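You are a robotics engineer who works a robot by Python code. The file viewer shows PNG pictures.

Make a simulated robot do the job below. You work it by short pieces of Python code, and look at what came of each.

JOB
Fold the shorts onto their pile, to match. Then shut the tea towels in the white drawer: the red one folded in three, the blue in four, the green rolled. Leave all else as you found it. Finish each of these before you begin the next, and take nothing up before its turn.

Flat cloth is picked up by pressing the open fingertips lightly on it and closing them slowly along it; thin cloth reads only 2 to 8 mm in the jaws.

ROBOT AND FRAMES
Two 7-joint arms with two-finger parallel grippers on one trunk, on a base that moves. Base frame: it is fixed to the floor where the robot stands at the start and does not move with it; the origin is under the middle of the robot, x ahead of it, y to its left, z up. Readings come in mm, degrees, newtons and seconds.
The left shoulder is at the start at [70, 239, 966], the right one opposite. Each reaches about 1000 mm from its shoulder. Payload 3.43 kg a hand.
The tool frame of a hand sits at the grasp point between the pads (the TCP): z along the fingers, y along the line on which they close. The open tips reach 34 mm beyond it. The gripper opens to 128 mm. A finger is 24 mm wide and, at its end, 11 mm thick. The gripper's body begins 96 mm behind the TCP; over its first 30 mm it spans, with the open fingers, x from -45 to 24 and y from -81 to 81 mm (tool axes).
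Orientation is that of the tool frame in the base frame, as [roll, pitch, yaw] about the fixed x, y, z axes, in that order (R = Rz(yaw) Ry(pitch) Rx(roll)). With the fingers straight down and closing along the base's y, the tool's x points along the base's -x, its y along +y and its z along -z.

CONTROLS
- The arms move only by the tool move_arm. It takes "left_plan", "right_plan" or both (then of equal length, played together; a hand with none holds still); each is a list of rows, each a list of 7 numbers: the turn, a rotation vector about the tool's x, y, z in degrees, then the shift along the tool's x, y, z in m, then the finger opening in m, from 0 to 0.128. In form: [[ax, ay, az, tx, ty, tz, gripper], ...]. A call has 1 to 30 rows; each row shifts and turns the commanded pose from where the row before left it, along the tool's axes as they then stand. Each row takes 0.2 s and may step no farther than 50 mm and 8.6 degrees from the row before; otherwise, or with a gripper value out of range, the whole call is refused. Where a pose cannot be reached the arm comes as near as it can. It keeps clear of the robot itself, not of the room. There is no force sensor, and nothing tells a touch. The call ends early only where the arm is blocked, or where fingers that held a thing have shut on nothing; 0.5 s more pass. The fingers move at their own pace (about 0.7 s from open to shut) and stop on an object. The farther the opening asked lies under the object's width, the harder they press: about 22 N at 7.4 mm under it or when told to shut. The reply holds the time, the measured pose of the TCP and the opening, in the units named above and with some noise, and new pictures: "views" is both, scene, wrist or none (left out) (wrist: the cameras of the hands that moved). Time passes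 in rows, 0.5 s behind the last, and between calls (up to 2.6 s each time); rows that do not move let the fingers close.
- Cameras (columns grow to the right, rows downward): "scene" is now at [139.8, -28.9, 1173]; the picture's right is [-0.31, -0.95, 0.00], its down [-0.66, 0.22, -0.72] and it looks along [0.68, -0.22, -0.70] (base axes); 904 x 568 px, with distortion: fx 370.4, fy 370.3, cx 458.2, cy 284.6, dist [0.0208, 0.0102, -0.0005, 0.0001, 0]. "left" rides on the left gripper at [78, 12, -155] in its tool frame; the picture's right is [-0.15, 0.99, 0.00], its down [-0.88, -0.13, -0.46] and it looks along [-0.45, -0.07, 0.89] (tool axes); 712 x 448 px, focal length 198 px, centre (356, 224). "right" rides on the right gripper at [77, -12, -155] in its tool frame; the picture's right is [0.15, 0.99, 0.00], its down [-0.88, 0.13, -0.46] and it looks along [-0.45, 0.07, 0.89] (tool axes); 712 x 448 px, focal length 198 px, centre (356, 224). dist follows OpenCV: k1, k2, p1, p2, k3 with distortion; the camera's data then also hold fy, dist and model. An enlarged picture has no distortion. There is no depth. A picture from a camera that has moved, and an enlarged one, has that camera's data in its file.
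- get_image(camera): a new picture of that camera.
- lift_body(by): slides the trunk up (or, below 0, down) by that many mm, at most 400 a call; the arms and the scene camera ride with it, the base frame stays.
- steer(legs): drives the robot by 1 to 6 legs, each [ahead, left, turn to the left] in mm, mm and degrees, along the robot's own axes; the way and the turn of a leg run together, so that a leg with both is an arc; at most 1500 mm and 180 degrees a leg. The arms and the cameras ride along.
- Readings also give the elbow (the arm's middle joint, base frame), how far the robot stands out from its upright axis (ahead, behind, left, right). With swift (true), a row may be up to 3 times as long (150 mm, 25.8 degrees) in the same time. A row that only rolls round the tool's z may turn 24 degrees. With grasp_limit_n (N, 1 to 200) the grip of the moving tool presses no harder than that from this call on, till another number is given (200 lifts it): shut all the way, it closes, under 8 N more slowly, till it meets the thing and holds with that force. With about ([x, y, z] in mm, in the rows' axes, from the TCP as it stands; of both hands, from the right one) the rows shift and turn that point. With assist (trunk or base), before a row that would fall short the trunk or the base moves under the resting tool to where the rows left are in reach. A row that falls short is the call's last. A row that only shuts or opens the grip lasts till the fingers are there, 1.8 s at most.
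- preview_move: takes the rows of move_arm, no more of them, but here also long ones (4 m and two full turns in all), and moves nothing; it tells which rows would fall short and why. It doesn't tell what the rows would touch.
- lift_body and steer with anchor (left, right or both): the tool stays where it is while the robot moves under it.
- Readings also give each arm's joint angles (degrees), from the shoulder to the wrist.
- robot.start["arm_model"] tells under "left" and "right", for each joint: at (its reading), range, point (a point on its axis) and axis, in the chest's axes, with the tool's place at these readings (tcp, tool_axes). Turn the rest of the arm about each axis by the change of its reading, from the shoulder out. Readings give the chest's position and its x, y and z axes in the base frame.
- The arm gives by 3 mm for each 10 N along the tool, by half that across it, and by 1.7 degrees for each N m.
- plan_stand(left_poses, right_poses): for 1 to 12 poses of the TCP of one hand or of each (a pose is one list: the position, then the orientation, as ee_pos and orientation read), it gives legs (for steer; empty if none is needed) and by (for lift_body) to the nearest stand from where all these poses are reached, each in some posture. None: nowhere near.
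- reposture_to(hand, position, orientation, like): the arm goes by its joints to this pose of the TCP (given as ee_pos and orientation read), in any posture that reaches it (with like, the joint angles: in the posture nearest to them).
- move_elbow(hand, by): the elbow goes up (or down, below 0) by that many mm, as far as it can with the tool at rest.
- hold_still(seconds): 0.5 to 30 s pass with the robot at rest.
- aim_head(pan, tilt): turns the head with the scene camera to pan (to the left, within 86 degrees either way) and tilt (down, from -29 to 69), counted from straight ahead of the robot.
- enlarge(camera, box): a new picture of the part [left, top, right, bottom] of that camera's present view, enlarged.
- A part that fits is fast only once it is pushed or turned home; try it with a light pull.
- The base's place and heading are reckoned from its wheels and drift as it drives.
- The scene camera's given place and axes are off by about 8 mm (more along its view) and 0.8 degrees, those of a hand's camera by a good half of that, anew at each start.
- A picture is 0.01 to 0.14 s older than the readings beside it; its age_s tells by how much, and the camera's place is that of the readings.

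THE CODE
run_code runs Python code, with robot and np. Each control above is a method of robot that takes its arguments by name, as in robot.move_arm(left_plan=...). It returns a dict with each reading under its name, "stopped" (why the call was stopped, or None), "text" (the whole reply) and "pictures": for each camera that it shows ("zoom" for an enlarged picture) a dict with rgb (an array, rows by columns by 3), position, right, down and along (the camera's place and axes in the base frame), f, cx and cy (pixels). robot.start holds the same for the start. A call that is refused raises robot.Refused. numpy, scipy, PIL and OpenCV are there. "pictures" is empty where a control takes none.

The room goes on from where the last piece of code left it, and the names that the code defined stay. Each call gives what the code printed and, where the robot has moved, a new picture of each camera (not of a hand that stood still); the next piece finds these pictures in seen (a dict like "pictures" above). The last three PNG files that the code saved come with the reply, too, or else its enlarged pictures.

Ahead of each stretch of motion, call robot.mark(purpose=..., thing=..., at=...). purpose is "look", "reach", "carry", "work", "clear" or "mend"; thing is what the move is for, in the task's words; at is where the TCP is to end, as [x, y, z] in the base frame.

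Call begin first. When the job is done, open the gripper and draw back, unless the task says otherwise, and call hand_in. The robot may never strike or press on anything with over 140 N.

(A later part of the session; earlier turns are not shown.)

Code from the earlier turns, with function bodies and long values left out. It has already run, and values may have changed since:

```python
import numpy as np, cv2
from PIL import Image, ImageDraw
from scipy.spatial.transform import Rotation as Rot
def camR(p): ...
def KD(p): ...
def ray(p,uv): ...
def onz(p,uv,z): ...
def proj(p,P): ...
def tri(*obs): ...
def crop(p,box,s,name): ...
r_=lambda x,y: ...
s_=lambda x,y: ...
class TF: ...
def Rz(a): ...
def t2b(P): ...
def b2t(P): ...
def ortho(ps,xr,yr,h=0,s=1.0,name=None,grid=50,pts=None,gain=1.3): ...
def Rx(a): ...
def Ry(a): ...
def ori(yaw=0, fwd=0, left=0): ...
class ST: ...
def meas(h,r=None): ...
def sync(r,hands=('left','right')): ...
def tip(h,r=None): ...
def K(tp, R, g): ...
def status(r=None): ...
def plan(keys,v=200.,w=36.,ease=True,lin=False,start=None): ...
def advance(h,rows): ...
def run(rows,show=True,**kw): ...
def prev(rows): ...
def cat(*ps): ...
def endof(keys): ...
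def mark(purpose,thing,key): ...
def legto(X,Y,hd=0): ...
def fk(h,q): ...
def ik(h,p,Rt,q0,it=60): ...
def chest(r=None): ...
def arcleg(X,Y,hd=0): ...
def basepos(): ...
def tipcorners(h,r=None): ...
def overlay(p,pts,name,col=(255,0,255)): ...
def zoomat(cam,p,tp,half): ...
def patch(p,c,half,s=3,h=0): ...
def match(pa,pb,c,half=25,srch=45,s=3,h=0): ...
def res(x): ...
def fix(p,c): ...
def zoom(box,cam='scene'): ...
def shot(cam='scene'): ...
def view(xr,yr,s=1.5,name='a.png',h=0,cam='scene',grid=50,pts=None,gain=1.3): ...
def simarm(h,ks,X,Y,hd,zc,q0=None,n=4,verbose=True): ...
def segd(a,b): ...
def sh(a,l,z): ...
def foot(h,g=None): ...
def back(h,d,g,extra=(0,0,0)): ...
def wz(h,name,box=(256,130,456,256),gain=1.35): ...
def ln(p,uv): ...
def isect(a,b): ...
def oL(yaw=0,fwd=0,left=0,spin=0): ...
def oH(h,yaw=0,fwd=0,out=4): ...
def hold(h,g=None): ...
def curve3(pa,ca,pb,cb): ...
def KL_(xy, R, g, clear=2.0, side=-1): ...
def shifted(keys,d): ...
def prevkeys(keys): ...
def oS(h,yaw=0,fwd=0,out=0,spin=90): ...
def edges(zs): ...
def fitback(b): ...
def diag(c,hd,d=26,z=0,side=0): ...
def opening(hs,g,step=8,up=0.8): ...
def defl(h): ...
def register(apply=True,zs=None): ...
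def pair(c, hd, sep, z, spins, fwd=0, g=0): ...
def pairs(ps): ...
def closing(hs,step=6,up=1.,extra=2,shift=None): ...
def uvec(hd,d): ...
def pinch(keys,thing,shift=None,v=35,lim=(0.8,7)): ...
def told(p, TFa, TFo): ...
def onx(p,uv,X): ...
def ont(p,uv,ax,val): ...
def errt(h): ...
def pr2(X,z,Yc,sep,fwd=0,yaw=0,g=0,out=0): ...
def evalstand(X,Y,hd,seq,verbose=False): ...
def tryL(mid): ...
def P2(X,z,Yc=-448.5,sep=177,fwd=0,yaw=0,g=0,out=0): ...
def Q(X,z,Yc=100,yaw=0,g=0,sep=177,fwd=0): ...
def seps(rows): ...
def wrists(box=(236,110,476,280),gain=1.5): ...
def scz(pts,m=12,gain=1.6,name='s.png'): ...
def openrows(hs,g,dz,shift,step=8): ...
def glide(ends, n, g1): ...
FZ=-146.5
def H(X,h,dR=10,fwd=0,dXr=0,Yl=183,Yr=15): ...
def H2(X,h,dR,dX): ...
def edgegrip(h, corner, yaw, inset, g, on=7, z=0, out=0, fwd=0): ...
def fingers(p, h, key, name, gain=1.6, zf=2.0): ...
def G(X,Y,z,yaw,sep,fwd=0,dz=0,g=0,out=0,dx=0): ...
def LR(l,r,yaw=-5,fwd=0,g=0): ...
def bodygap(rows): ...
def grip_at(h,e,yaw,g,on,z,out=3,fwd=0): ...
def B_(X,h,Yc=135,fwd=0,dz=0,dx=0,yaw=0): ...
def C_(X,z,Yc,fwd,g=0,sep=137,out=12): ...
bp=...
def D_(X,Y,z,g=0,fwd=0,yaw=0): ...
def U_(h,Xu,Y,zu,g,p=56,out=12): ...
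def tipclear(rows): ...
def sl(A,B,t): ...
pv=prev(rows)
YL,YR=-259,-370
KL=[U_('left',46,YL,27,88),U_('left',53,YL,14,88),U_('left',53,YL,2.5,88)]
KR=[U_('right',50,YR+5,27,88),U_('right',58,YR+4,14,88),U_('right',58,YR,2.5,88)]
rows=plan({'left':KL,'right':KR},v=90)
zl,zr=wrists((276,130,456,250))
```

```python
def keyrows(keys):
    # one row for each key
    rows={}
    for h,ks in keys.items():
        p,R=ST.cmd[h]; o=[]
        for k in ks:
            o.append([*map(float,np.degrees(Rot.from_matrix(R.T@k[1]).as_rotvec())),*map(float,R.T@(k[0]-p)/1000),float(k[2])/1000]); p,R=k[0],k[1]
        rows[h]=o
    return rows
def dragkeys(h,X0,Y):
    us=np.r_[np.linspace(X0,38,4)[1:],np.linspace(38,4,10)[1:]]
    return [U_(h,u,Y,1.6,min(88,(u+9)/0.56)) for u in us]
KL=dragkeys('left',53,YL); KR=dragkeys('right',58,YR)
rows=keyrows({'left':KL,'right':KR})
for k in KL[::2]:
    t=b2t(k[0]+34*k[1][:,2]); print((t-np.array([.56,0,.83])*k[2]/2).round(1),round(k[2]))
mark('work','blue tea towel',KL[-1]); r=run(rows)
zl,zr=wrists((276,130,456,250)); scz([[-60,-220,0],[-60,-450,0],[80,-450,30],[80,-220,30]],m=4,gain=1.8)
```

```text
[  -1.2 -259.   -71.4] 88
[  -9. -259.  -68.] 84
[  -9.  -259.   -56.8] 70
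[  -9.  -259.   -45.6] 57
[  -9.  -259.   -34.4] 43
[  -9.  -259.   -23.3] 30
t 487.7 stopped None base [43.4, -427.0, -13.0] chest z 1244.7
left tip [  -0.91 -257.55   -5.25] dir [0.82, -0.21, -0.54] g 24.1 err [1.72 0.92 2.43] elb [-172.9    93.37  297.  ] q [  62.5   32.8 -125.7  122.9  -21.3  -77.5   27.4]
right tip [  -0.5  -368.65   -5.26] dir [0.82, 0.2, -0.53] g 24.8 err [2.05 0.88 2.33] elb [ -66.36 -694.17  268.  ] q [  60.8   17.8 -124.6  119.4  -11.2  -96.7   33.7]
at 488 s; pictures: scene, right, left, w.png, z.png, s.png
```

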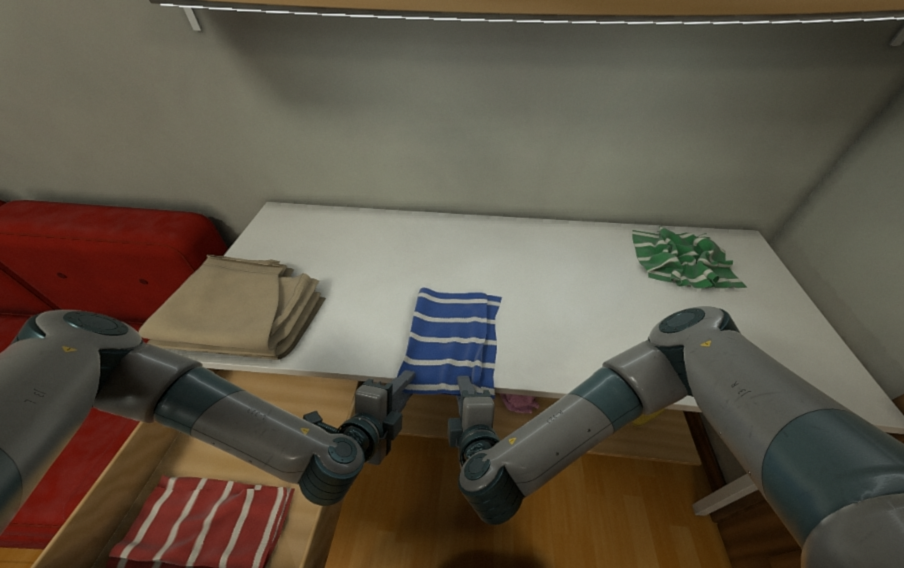

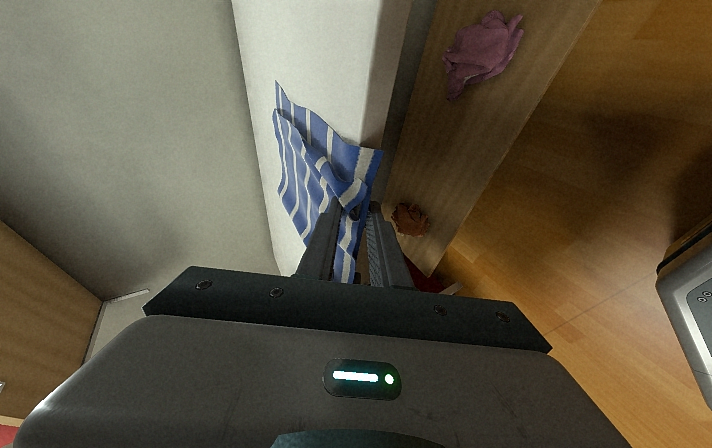

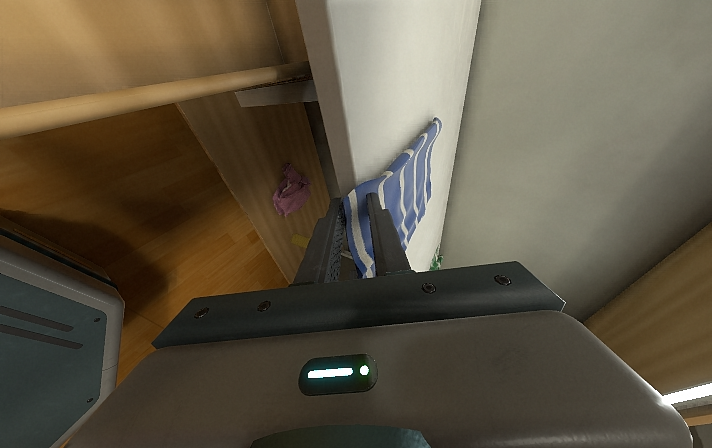

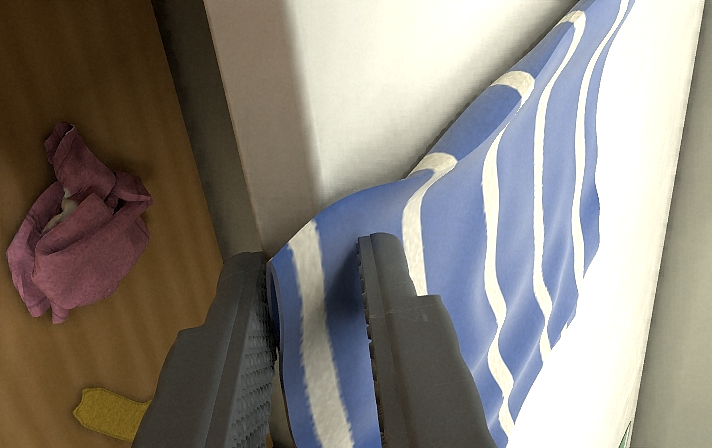

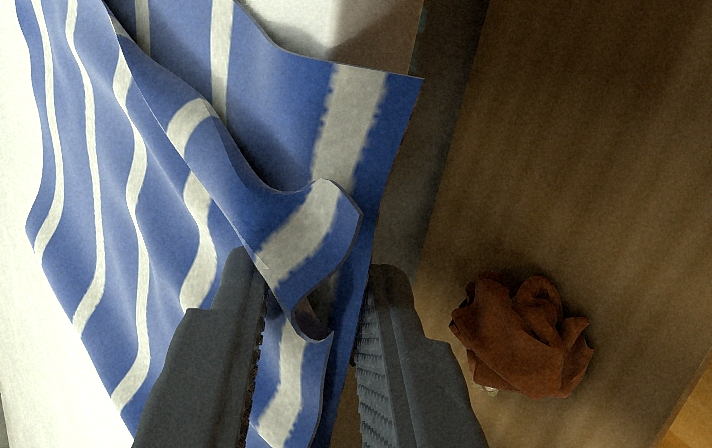

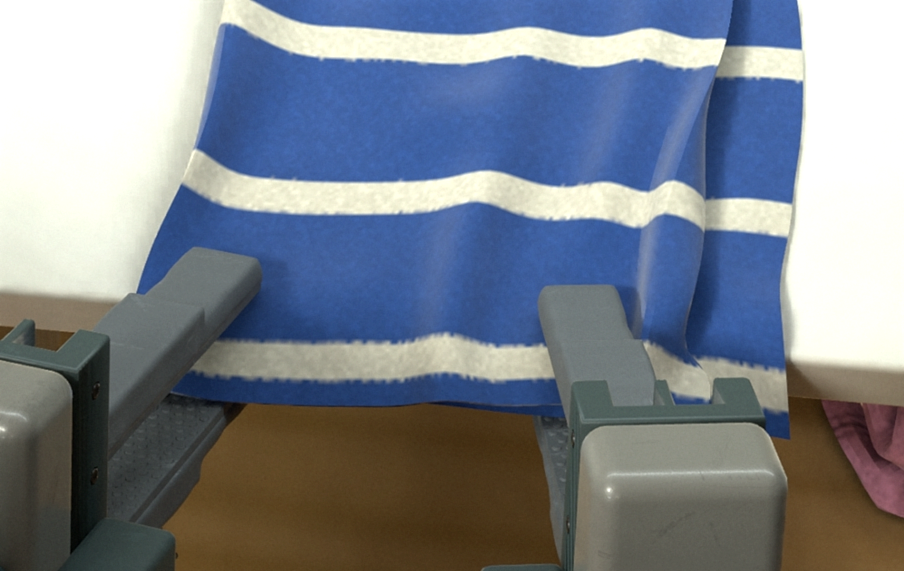

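```python
def ck(h,Y): return [U_(h,2,Y,3.5,18),U_(h,-1,Y,6,13),U_(h,-4,Y,8,0),U_(h,-5,Y,9,0),U_(h,-5,Y,9,0)]
r=run(keyrows({'left':ck('left',YL),'right':ck('right',YR)}))
zl,zr=wrists((276,130,456,250)); scz([[-60,-220,0],[-60,-450,0],[80,-450,30],[80,-220,30]],m=4,gain=1.8)
```

```text
t 489.0 stopped None base [43.4, -427.0, -13.0] chest z 1244.7
left tip [  -4.79 -257.9     9.67] dir [0.81, -0.21, -0.55] g 2.8 err [0.6  1.03 0.7 ] elb [-171.31   98.11  305.  ] q [  63.6   33.6 -125.1  125.8  -19.3  -78.4   26.1]
right tip [  -4.09 -368.97    9.96] dir [0.81, 0.2, -0.55] g 3.5 err [1.23 0.79 1.  ] elb [ -62.89 -698.29  274.  ] q [  61.7   18.4 -123.4  122.4   -9.5  -97.7   32.7]
at 489 s; pictures: scene, right, left, w.png, z.png, s.png
```

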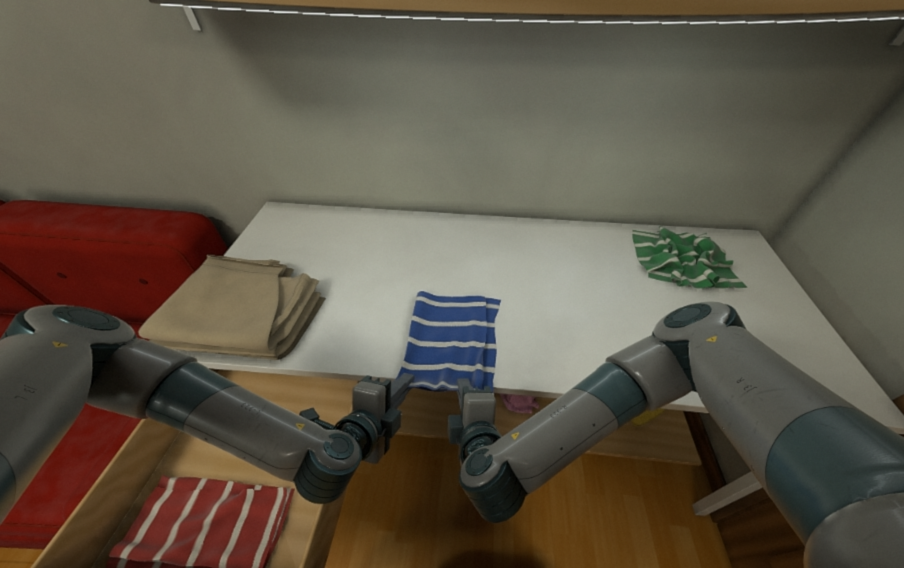

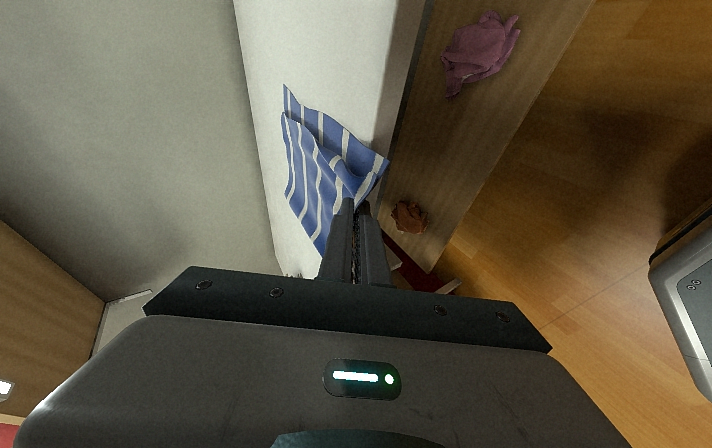

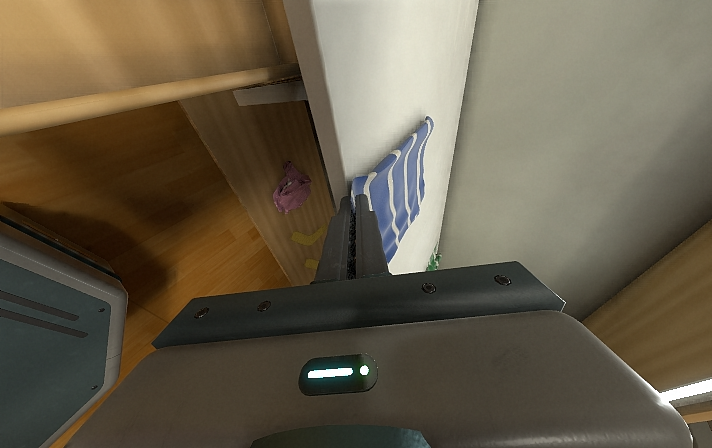

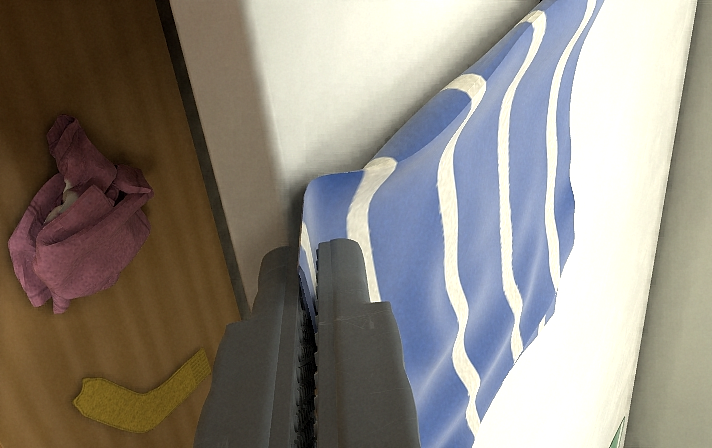

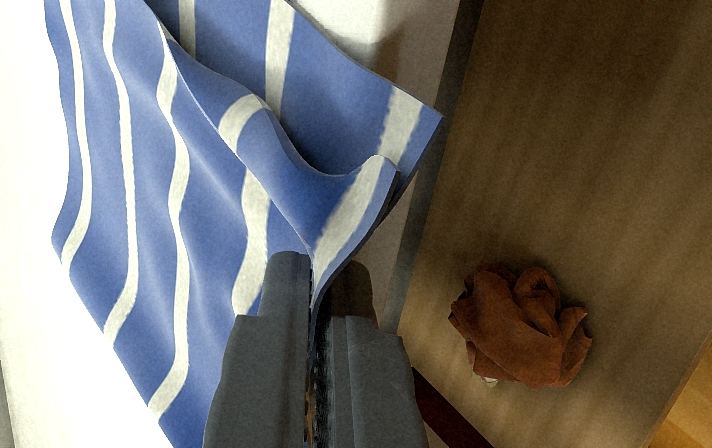

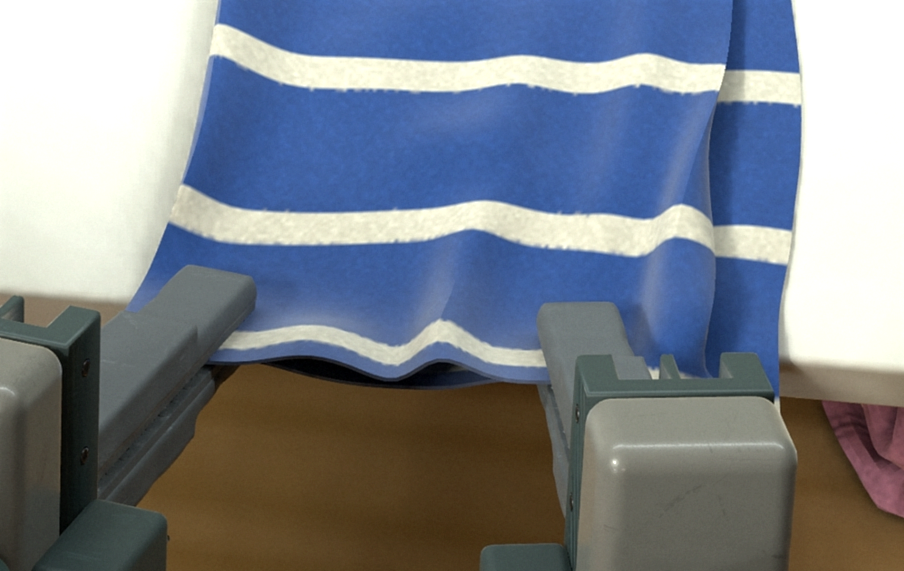

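```python
SEP=111
def H_(X,Yc,z,fwd,yaw=0,g=0,out=12,sep=None,dz=0,dx=0): return G(X,Yc,z,yaw,sep or SEP,fwd,dz=dz,g=g,out=out,dx=dx)
Yc=-314.5
ks=[H_(0,Yc,60,48),H_(5,Yc,180,34),H_(-10,Yc,290,22,yaw=3)]
pk=pairs(ks); rows=plan(pk,v=170)
pv=prev(rows); print(bodygap(rows),seps(rows))
for h in('left','right'):
    simarm(h,pk[h],*bp[0],bp[1],1246)
dk=pairs([H_(-100,-39,300,20,42),H_(-170,100,200,15,10),H_(-180,133,FZ+250,15),H_(-35,133,FZ+125,20),H_(-140,133,FZ+14,45),H_(-190,133,FZ+50,45)])
for h in('left','right'):
    simarm(h,dk[h],-478,-380,42,1246)
```

```text
10 rows: every row is in reach
44.0 (np.float64(111.0), np.float64(111.0))
left tip [   0. -259.   60.] err 0 q [  73.   35. -122.  132.   -1.  -75.   23.] elb [-154.  107.  365.] wr [-196. -203.  237.]
left tip [   5. -259.  180.] err 0 q [  95.   37. -114.  137.   39.  -68.   16.] elb [-140.  118.  506.] wr [-143. -203.  399.]
left tip [ -13. -259.  290.] err 0 q [ 112.   37. -107.  133.   76.  -65.    6.] elb [-163.  117.  613.] wr [-115. -208.  535.]
right tip [  -0. -370.   60.] err 0 q [  68.   21. -117.  129.    5.  -94.   30.] elb [ -48. -717.  325.] wr [-196. -426.  237.]
right tip [   5. -370.  180.] err 0 q [  83.   26. -100.  135.   41.  -89.   24.] elb [ -25. -741.  434.] wr [-143. -426.  399.]
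right tip [  -7. -370.  290.] err 0 q [ 95.  28. -87. 131.  73. -85.  14.] elb [ -29. -761.  526.] wr [-103. -431.  535.]
left tip [-137.    2.  300.] err 0 q [106.  33. -98. 132.  79. -73.  10.] elb [-459.  239.  591.] wr [-242.  -17.  548.]
left tip [-180.  155.  200.] err 0 q [  96.   51. -104.  112.   94.  -62.  -65.] elb [-582.  272.  512.] wr [-257.  198.  455.]
left tip [-180.  188.  104.] err 0 q [  87.   49. -106.  101.   95.  -56.  -86.] elb [-569.  271.  462.] wr [-248.  245.  359.]
left tip [-35. 189. -22.] err 0 q [  73.   29. -103.   70.   98.  -46.  -99.] elb [-432.  224.  369.] wr [-125.  245.  227.]
left tip [-140.  189. -132.] err 0 q [  44.   44.  -85.   76.  111.  -19. -140.] elb [-599.  201.  251.] wr [-327.  245.   54.]
left tip [-190.  189.  -96.] err 0 q [  46.   52.  -88.   87.  108.  -16. -134.] elb [-649.  219.  289.] wr [-377.  245.   90.]
right tip [-63. -80. 300.] err 0 q [ 98.  34. -89. 132.  78. -81.   8.] elb [ 147. -422.  546.] wr [ -92. -182.  548.]
right tip [-160.   45.  200.] err 0 q [ 89.   4. -95. 111.  69. -89.  48.] elb [  50. -226.  483.] wr [-218.  -22.  455.]
right tip [-180.   78.  104.] err 0 q [  81.   -3. -101.   99.   61.  -87.   56.] elb [   7. -192.  417.] wr [-248.   21.  359.]
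right tip [-35.  78. -22.] err 0 q [  74.    5. -110.   85.   51.  -72.   44.] elb [  39. -243.  360.] wr [-125.   21.  227.]
right tip [-140.   78. -132.] err 0 q [  56.  -19. -127.   62.   32.  -86.   58.] elb [-139. -178.  253.] wr [-327.   21.   54.]
right tip [-190.   78.  -96.] err 0 q [  56.  -21. -123.   67.   32.  -94.   58.] elb [-154. -168.  259.] wr [-377.   21.   90.]
at 489 s; pictures: scene
```

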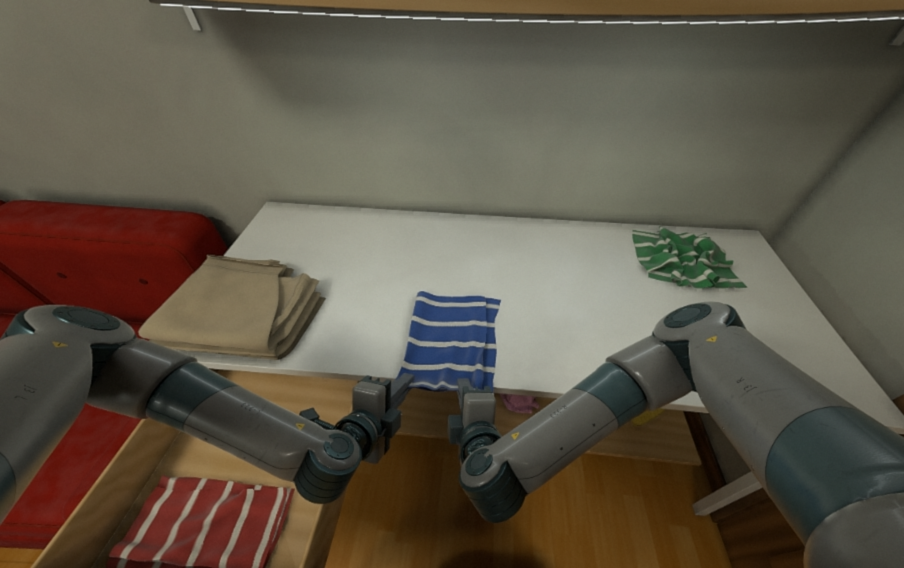

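```python
ks=[H_(0,Yc,60,48),H_(12,Yc,180,32),H_(12,Yc,280,18,yaw=3)]
pk=pairs(ks); rows=plan(pk,v=160)
mark('carry','blue tea towel',pk['left'][-1]); r=run(rows)
zl,zr=wrists((236,60,476,260)); scz([[-40,-220,0],[-40,-450,0],[40,-450,300],[40,-220,300]],m=8,gain=1.8)
```

```text
t 491.6 stopped None base [43.4, -427.0, -13.0] chest z 1245.0
left tip [   9.24 -257.58  280.77] dir [0.31, -0.19, -0.93] g 2.8 err [0.65 1.4  0.77] elb [-156.43  113.59  613.  ] q [ 111.9   36.3 -108.5  128.2   82.1  -62.5    0.3]
right tip [  15.03 -368.4   280.96] dir [0.29, 0.22, -0.93] g 3.5 err [0.6  1.46 0.97] elb [ -24.39 -763.48  520.  ] q [ 94.5  28.9 -86.9 126.3  76.4 -83.2   9. ]
at 494 s; pictures: scene, right, left, w.png, z.png, s.png
```

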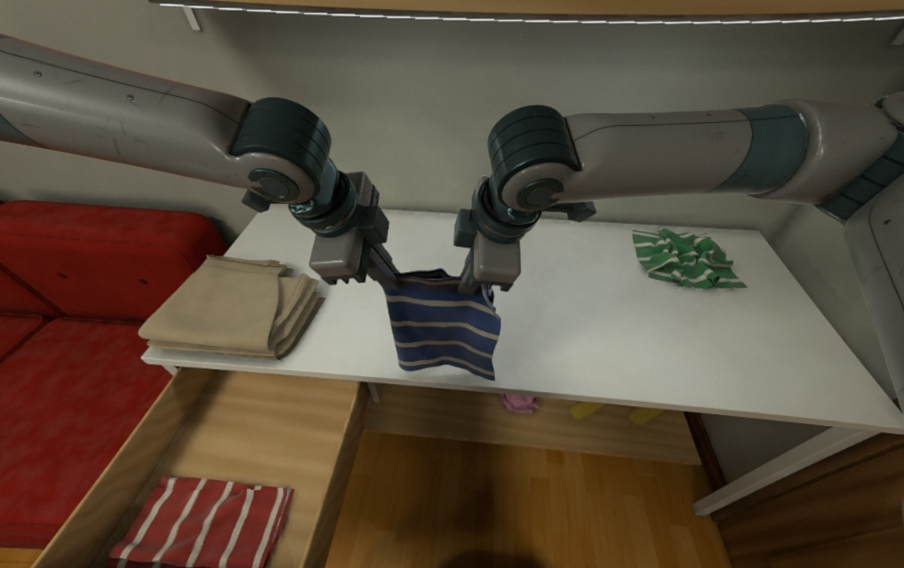

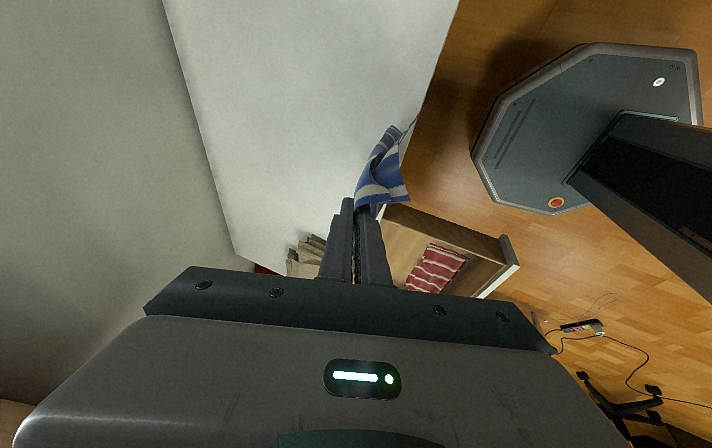

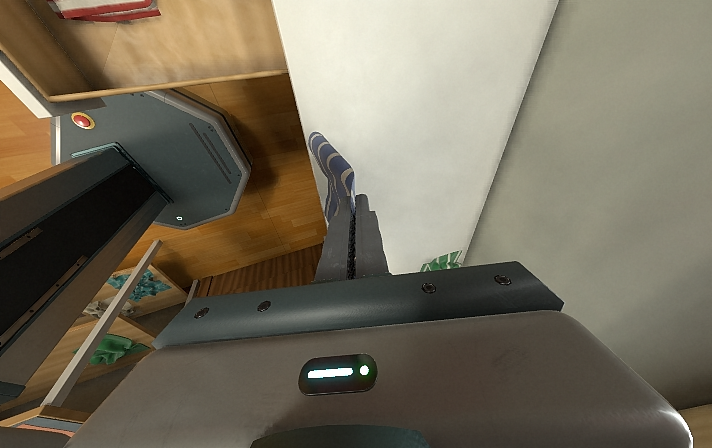

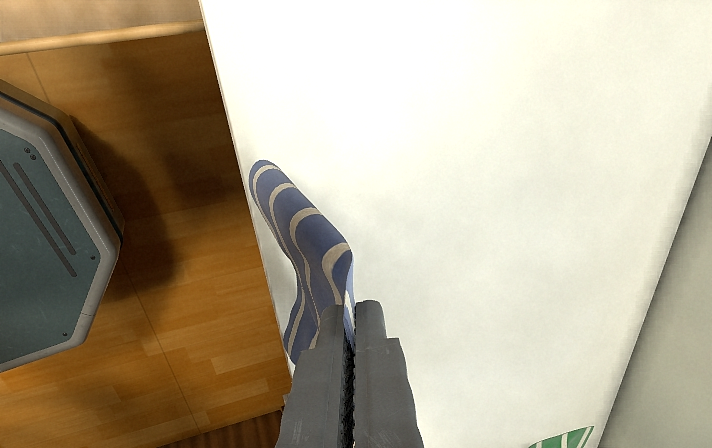

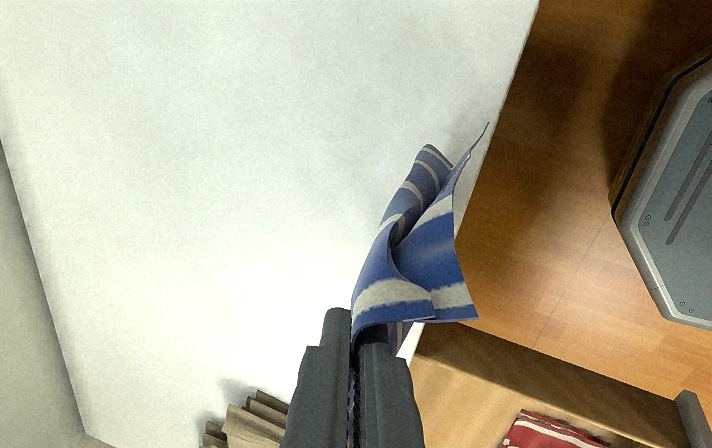

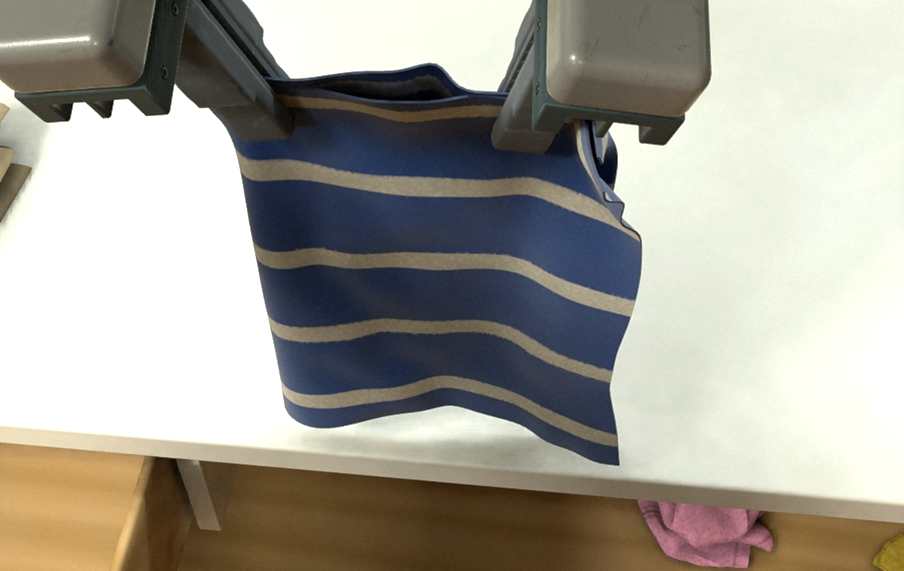

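```python
zr=zoom((346,110,436,215),'right'); Image.fromarray(np.clip(zr['rgb']*1.8,0,255).astype(np.uint8)).save('z.png')
zs=zoom((470,275,520,385),'scene'); Image.fromarray(np.clip(zs['rgb']*2.2,0,255).astype(np.uint8)).save('s.png')
```

```text
at 494 s; pictures: z.png, s.png
```

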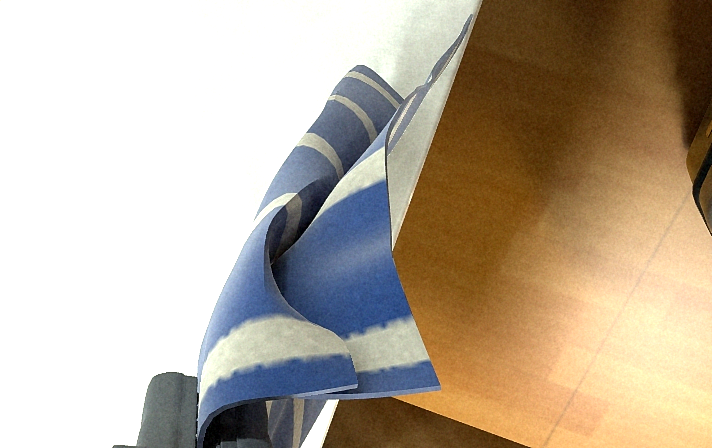

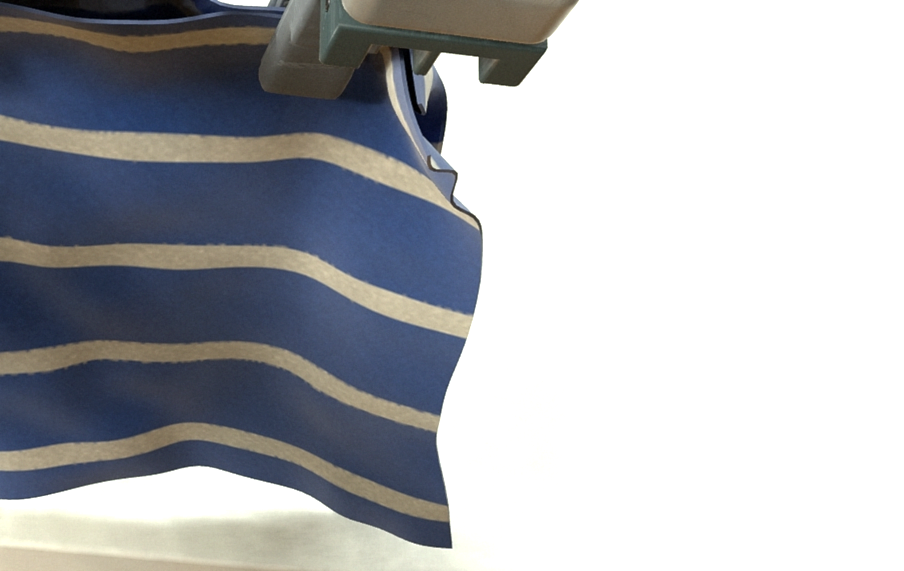

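```python
leg=[float(x) for x in arcleg(-478,-380,42)]; print(leg)
mark('carry','blue tea towel',K([-99,-3,280],oL(),0))
r=robot.steer(legs=[leg]); sync(r); status(r); print(basepos())
view((-420,100),(-200,320),s=1.6,name='a.png',h=FZ,gain=1.6)
```

```text
[46.197687082944356, -7.512563554280883, 36.63651073972936]
t 496.6 stopped None base [88.7, -432.8, 23.8] chest z 1245.1
left tip [-133.79   45.85  280.87] dir [0.37, 0.03, -0.93] g 2.8 err [0. 0. 0.] elb [-489.26  243.34  613.  ] q [ 111.9   36.3 -108.5  128.3   82.1  -62.5    0.2]
right tip [-62.26 -39.14 281.07] dir [0.1, 0.35, -0.93] g 3.5 err [0. 0. 0.] elb [ 144.64 -377.57  520.  ] q [ 94.5  28.9 -86.9 126.4  76.3 -83.3   9.1]
(array([-477.74, -382.71]), np.float64(42.16348926027064))
at 498 s; pictures: scene, right, left, a.png
```

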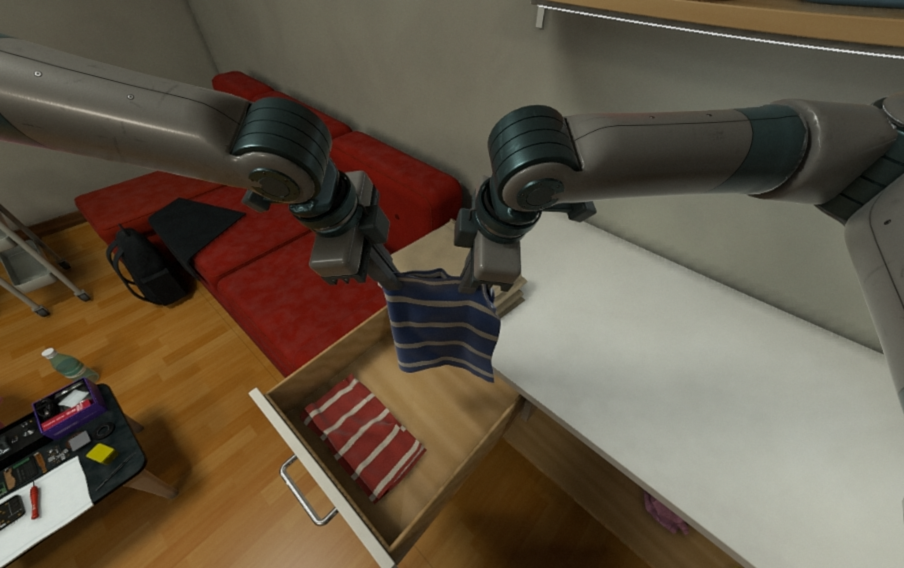

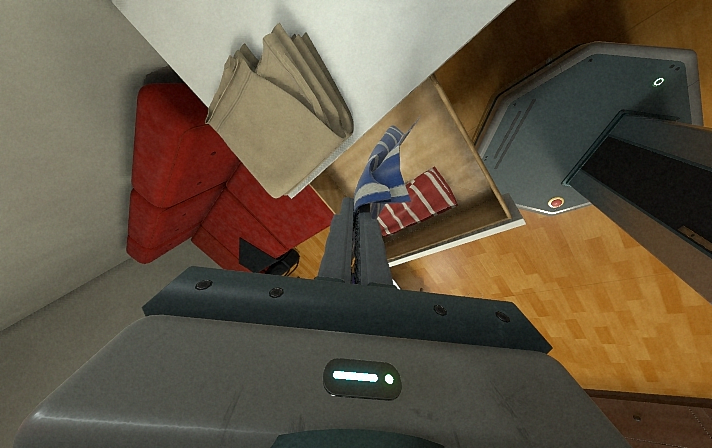

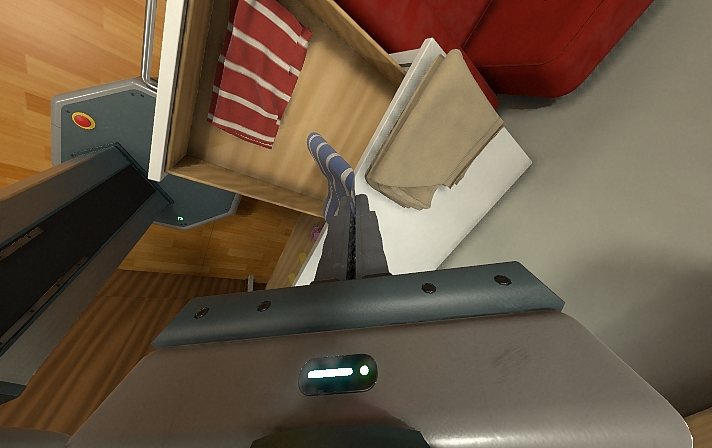

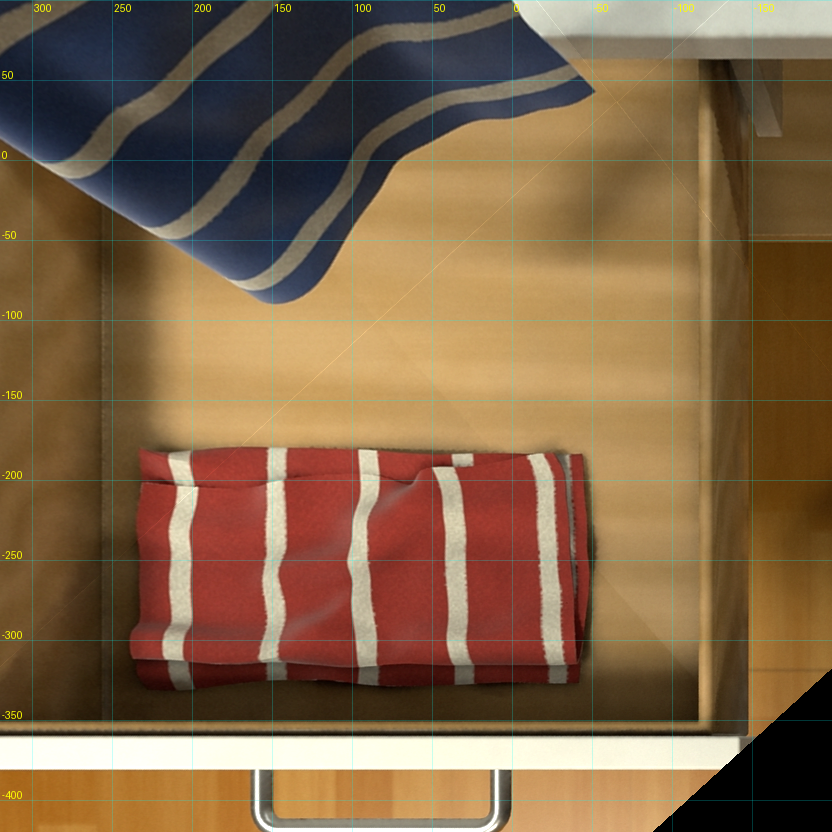

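```python
YC=113
ks=[H_(-150,80,225,16,yaw=14),H_(-180,YC,FZ+276,15,yaw=0)]
pk=pairs(ks); rows=plan(pk,v=150)
pv=prev(rows); print(bodygap(rows),seps(rows))
if 'every row' in pv['text']:
    mark('carry','blue tea towel',pk['left'][-1]); r=run(rows)
    zl,zr=wrists((256,90,496,250)); zs=scz([[-230,-30,FZ],[-230,230,FZ],[-130,230,FZ+200],[-130,-30,FZ+200]],m=8,gain=2)
```

```text
9 rows: every row is in reach
42.0 (np.float64(109.6), np.float64(111.8))
t 500.5 stopped None base [88.8, -432.8, 23.8] chest z 1245.4
left tip [-180.57  169.4   128.75] dir [0.25, -0.2, -0.95] g 2.8 err [-0.29  0.94 -0.72] elb [-565.43  272.84  499.  ] q [  94.5   48.8 -112.5  106.8   96.3  -53.6  -80.5]
right tip [-180.54   58.32  128.8 ] dir [0.25, 0.21, -0.94] g 3.5 err [-0.26  0.8  -0.72] elb [  23.75 -197.49  418.  ] q [ 81.2  -0.5 -97.4 106.3  61.2 -92.4  59. ]
at 501 s; pictures: scene, right, left, w.png, z.png, s.png
```

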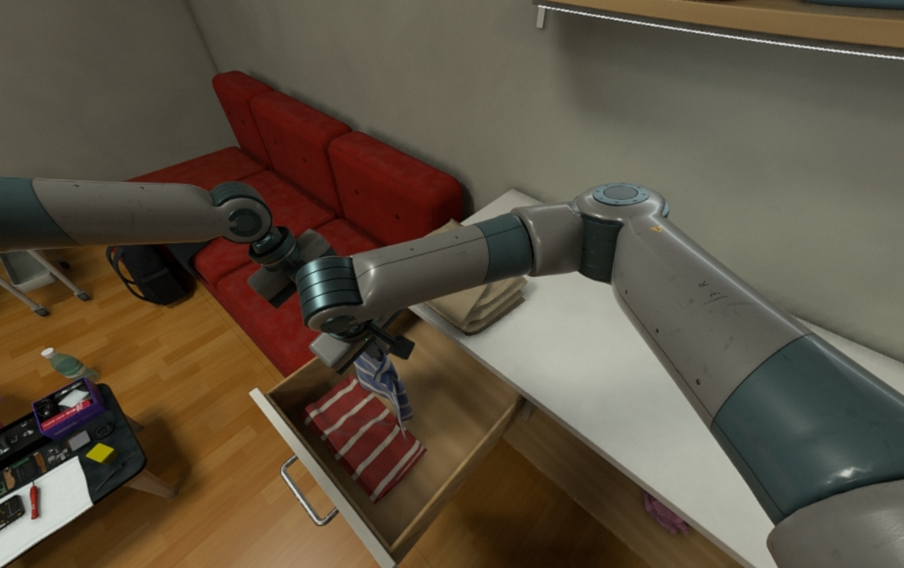

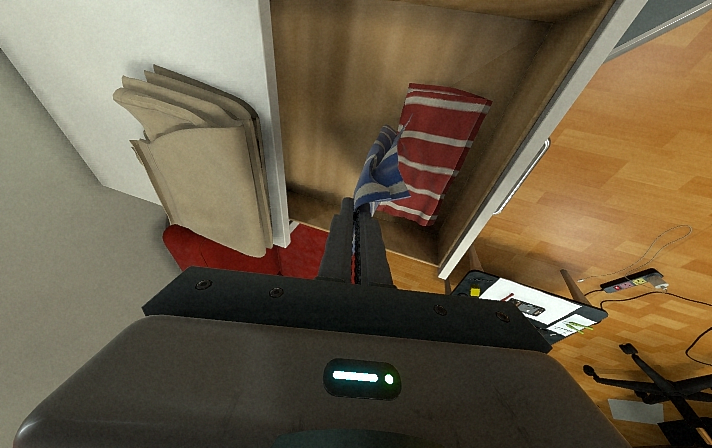

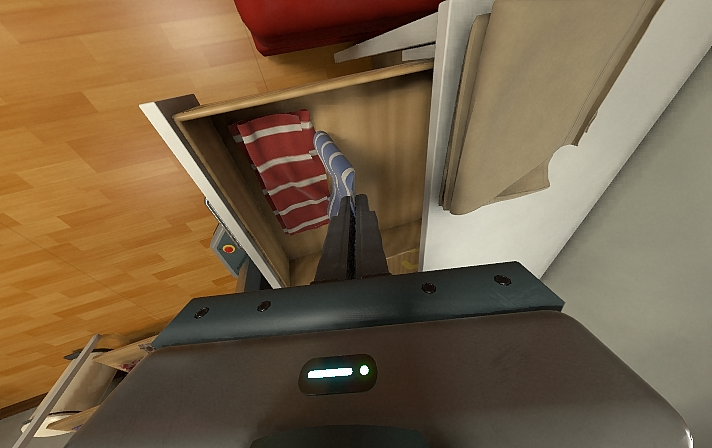

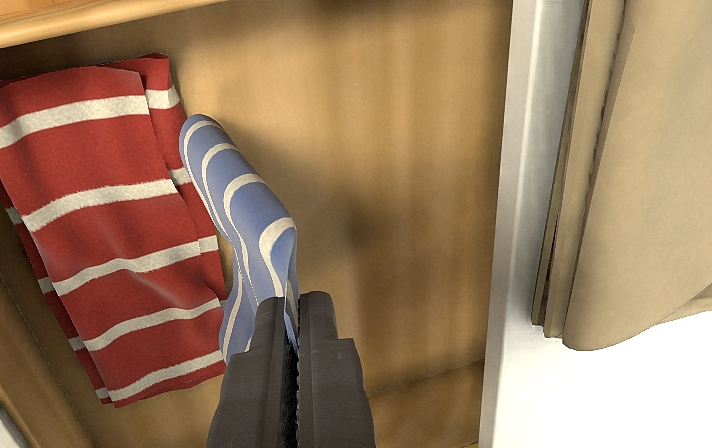

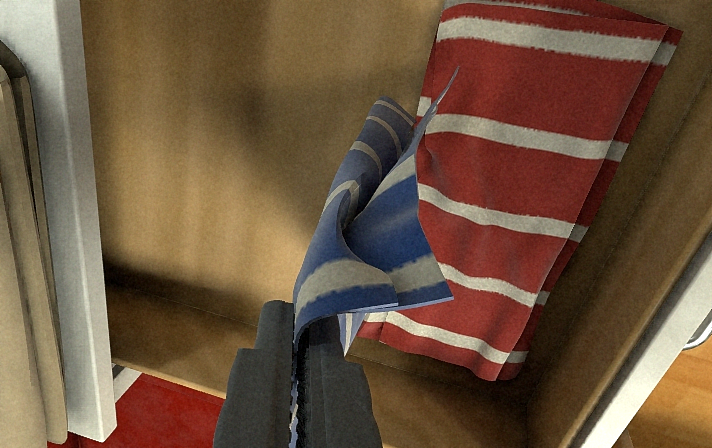

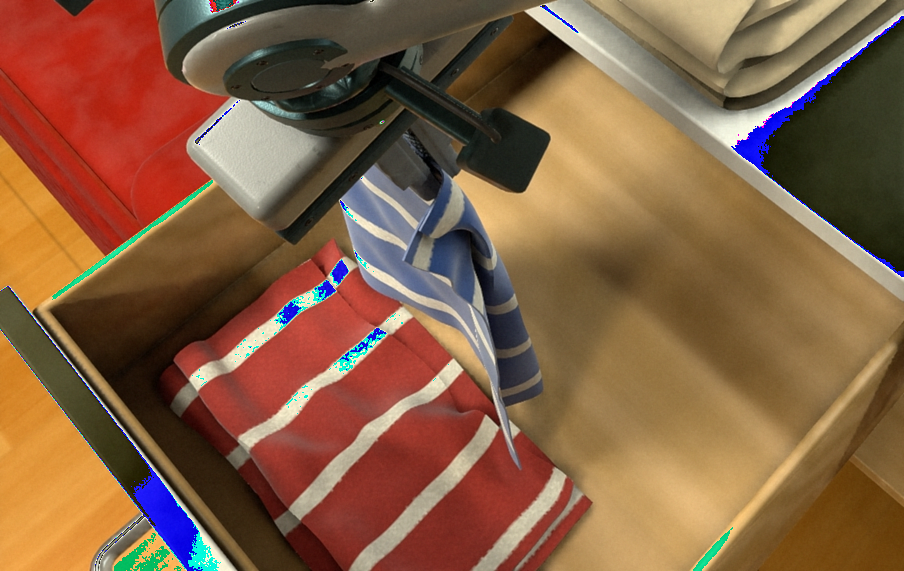

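```python
def T2(*o):
    r=tri(*o); p=r[0] if isinstance(r,tuple) else r
    q=b2t(p); return np.r_[q[:2],q[2]-FZ].round(0)
print('Bcorner',T2((zr,(459,66)),(zs,(520,470))))
print('Ahook',T2((zr,(380,97)),(zs,(541,393))))
print('Btop',T2((zr,(453,299)),(zs,(403,268))))
print('Atop',T2((zr,(398,304)),(zs,(421,232))))
print('fold bottom',ont(zl,(190,118),2,FZ+32).round(), ont(zl,(232,280),2,FZ+32).round())
print('red edge',ont(zl,(168,56),2,FZ+3).round(),ont(zl,(226,370),2,FZ+3).round(),ont(zr,(443,15),2,FZ+5).round(),ont(zr,(358,335),2,FZ+3).round())
```

```text
Bcorner [-206.   -2.   23.]
Ahook [-160.   28.   12.]
Btop [-230.   20.  286.]
Atop [-215.   21.  299.]
fold bottom [-182.  189. -114.] [-182.   62. -114.]
red edge [-184.  223. -144.] [-207.  -46. -144.] [-187.  -25. -142.] [-186.  231. -144.]
at 501 s; pictures: none, as the robot has not moved
```

```python
ks=[H_(-171,YC,FZ+250,15),H_(-155,YC,FZ+236,16),H_(-120,YC,FZ+220,19),H_(-78,YC,FZ+180,23),H_(-45,YC,FZ+140,27)]
pk=pairs(ks); rows=plan(pk,v=110)
pv=prev(rows)
if 'every row' in pv['text']:
    mark('work','blue tea towel',pk['left'][-1]); r=run(rows)
    zl,zr=wrists((216,70,536,270)); zs=scz([[-230,-30,FZ],[-230,230,FZ],[-0,230,FZ+100],[-0,-30,FZ]],m=8,gain=1.9)
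```

```text
10 rows: every row is in reach
t 503.7 stopped None base [88.8, -432.8, 23.8] chest z 1245.4
left tip [-44.95 168.27  -6.9 ] dir [0.45, -0.21, -0.87] g 2.8 err [-0.05 -0.18 -0.43] elb [-464.59  245.21  393.  ] q [  76.9   33.9 -109.6   83.1   93.5  -34.1  -90.4]
right tip [-45.34  57.6   -6.71] dir [0.45, 0.21, -0.87] g 3.5 err [-0.33  0.19 -0.23] elb [  41.09 -237.04  356.  ] q [  73.7    4.6 -110.7   93.4   43.9  -82.9   51.2]
at 504 s; pictures: scene, right, left, w.png, z.png, s.png
```

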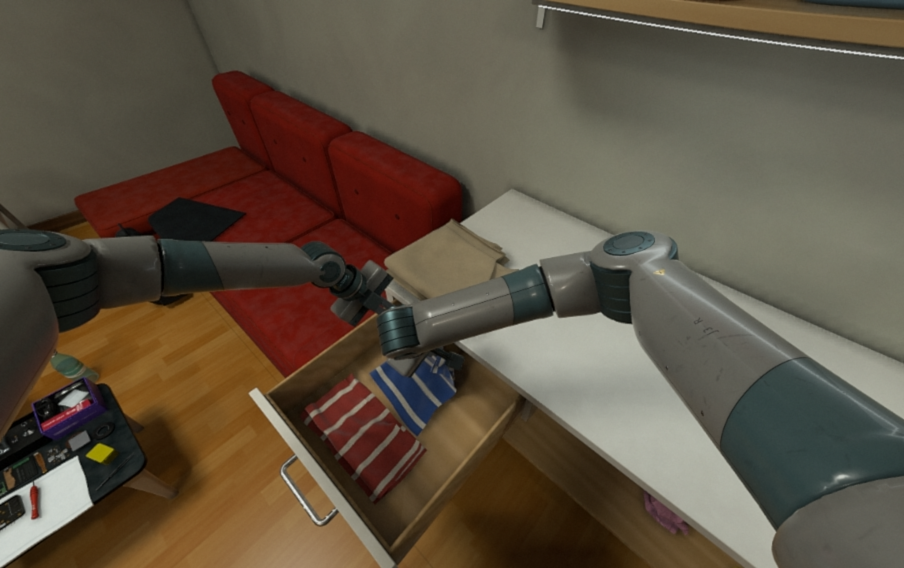

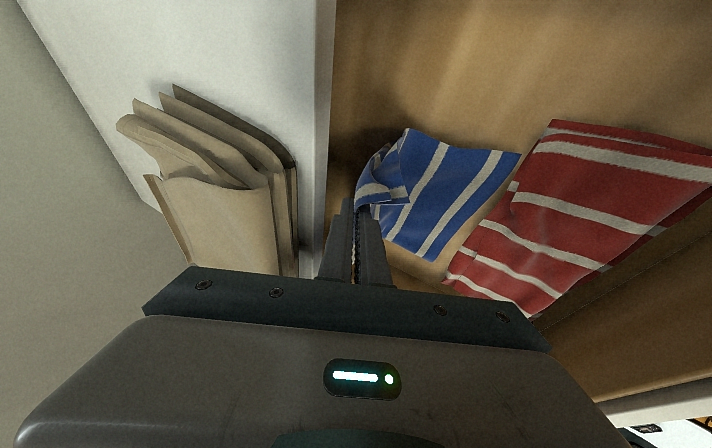

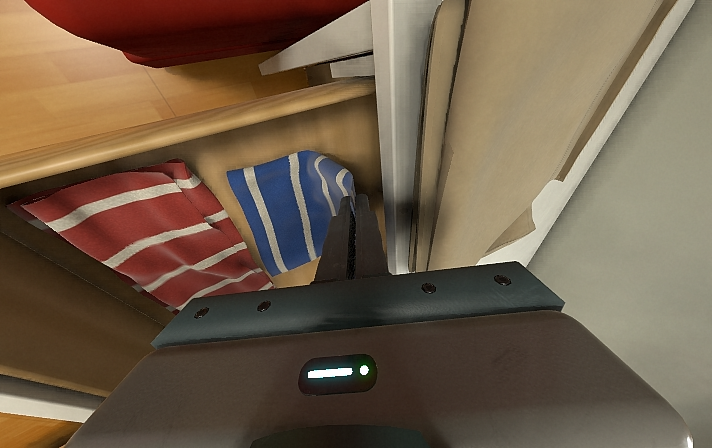

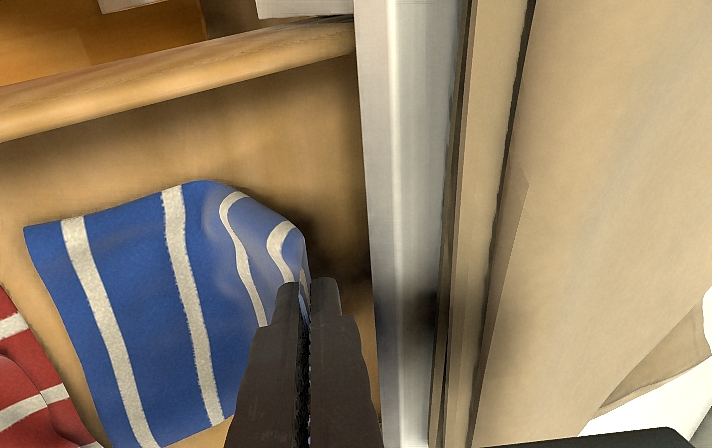

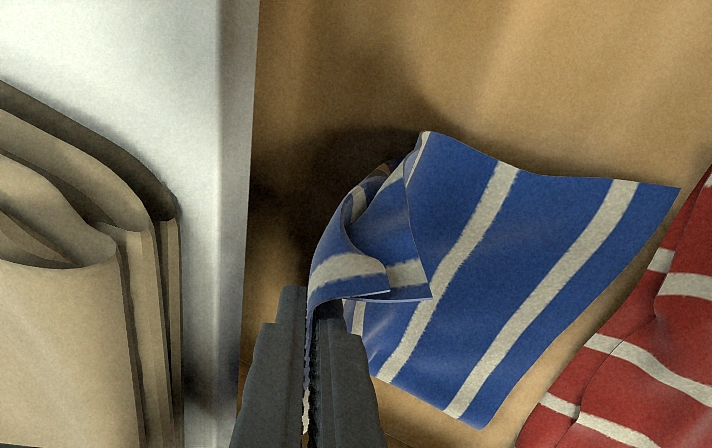

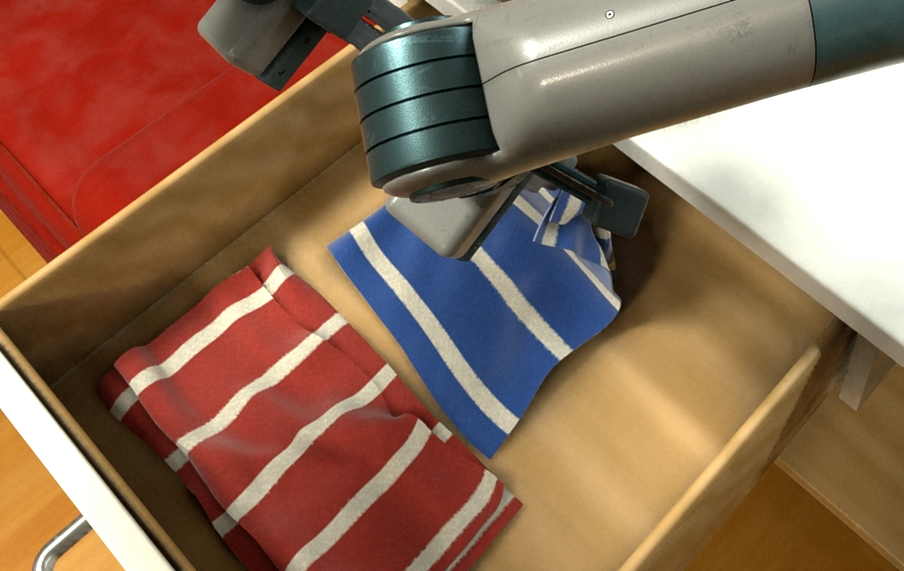

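```python
print('hem L',ont(zl,(23,227),2,FZ+10).round(),T2((zl,(23,227)),(zs,(328,246))))
print('hem R',ont(zr,(681,188),2,FZ+4).round(),T2((zr,(681,188)),(zs,(491,458))))
print('hem mid',ont(zr,(560,335),2,FZ+5).round(),ont(zl,(72,340),2,FZ+5).round())
print('s2 R',T2((zr,(508,164)),(zs,(567,356))),'s3 R',T2((zr,(427,131)),(zs,(619,305))))
print('s1 L',ont(zl,(72,219),2,FZ+10).round(),'s2 L',ont(zl,(172,188),2,FZ+10).round(), 's2 mid',ont(zl,(200,340),2,FZ+5).round())
print('top corner',T2((zr,(431,298)),(zs,(533,241))))
```

```text
hem L [-152.  199. -136.] [-152.  197.    6.]
hem R [-179.   -6. -142.] [-179.   -7.    5.]
hem mid [-168.   94. -142.] [-163.  119. -142.]
s2 R [-97.   1.  16.] s3 R [-53.  -8.  39.]
s1 L [-128.  195. -136.] s2 L [ -67.  195. -136.] s2 mid [ -85.   78. -142.]
top corner [-99.  23. 148.]
at 504 s; pictures: none, as the robot has not moved
```

```python
ks=[H_(-36,YC,FZ+121,28,yaw=-7),H_(-47,YC-3,FZ+108,28,yaw=-7.5),H_(-104,YC-12,FZ+58,28,yaw=-7.5)]
pk=pairs(ks); rows=plan(pk,v=100)
print([b2t(k[0]+34*k[1][:,2]).round() for k in pk['left']])
pv=prev(rows)
if 'every row' in pv['text']:
    mark('work','blue tea towel',pk['left'][-1]); r=run(rows)
    zl,zr=wrists((216,70,536,270)); zs=scz([[-230,-30,FZ],[-230,230,FZ],[-0,230,FZ+100],[-0,-30,FZ]],m=8,gain=1.9)
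```

```text
[array([-29., 168., -26.]), array([-40., 165., -38.]), array([-97., 156., -88.])]
7 rows: every row is in reach
t 505.7 stopped None base [88.8, -432.8, 23.8] chest z 1245.0
left tip [-95.91 155.63 -88.82] dir [0.43, -0.26, -0.86] g 2.8 err [ 0.56 -0.65 -0.36] elb [-493.06  235.76  338.  ] q [  67.4   36.  -107.9   80.    97.   -30.3 -108. ]
right tip [-111.39   47.01  -89.14] dir [0.48, 0.15, -0.86] g 3.5 err [ 0.15  0.96 -0.66] elb [ -24.97 -212.61  288.  ] q [  63.9   -3.8 -113.9   83.8   39.2  -85.9   61. ]
at 506 s; pictures: scene, right, left, w.png, z.png, s.png
```

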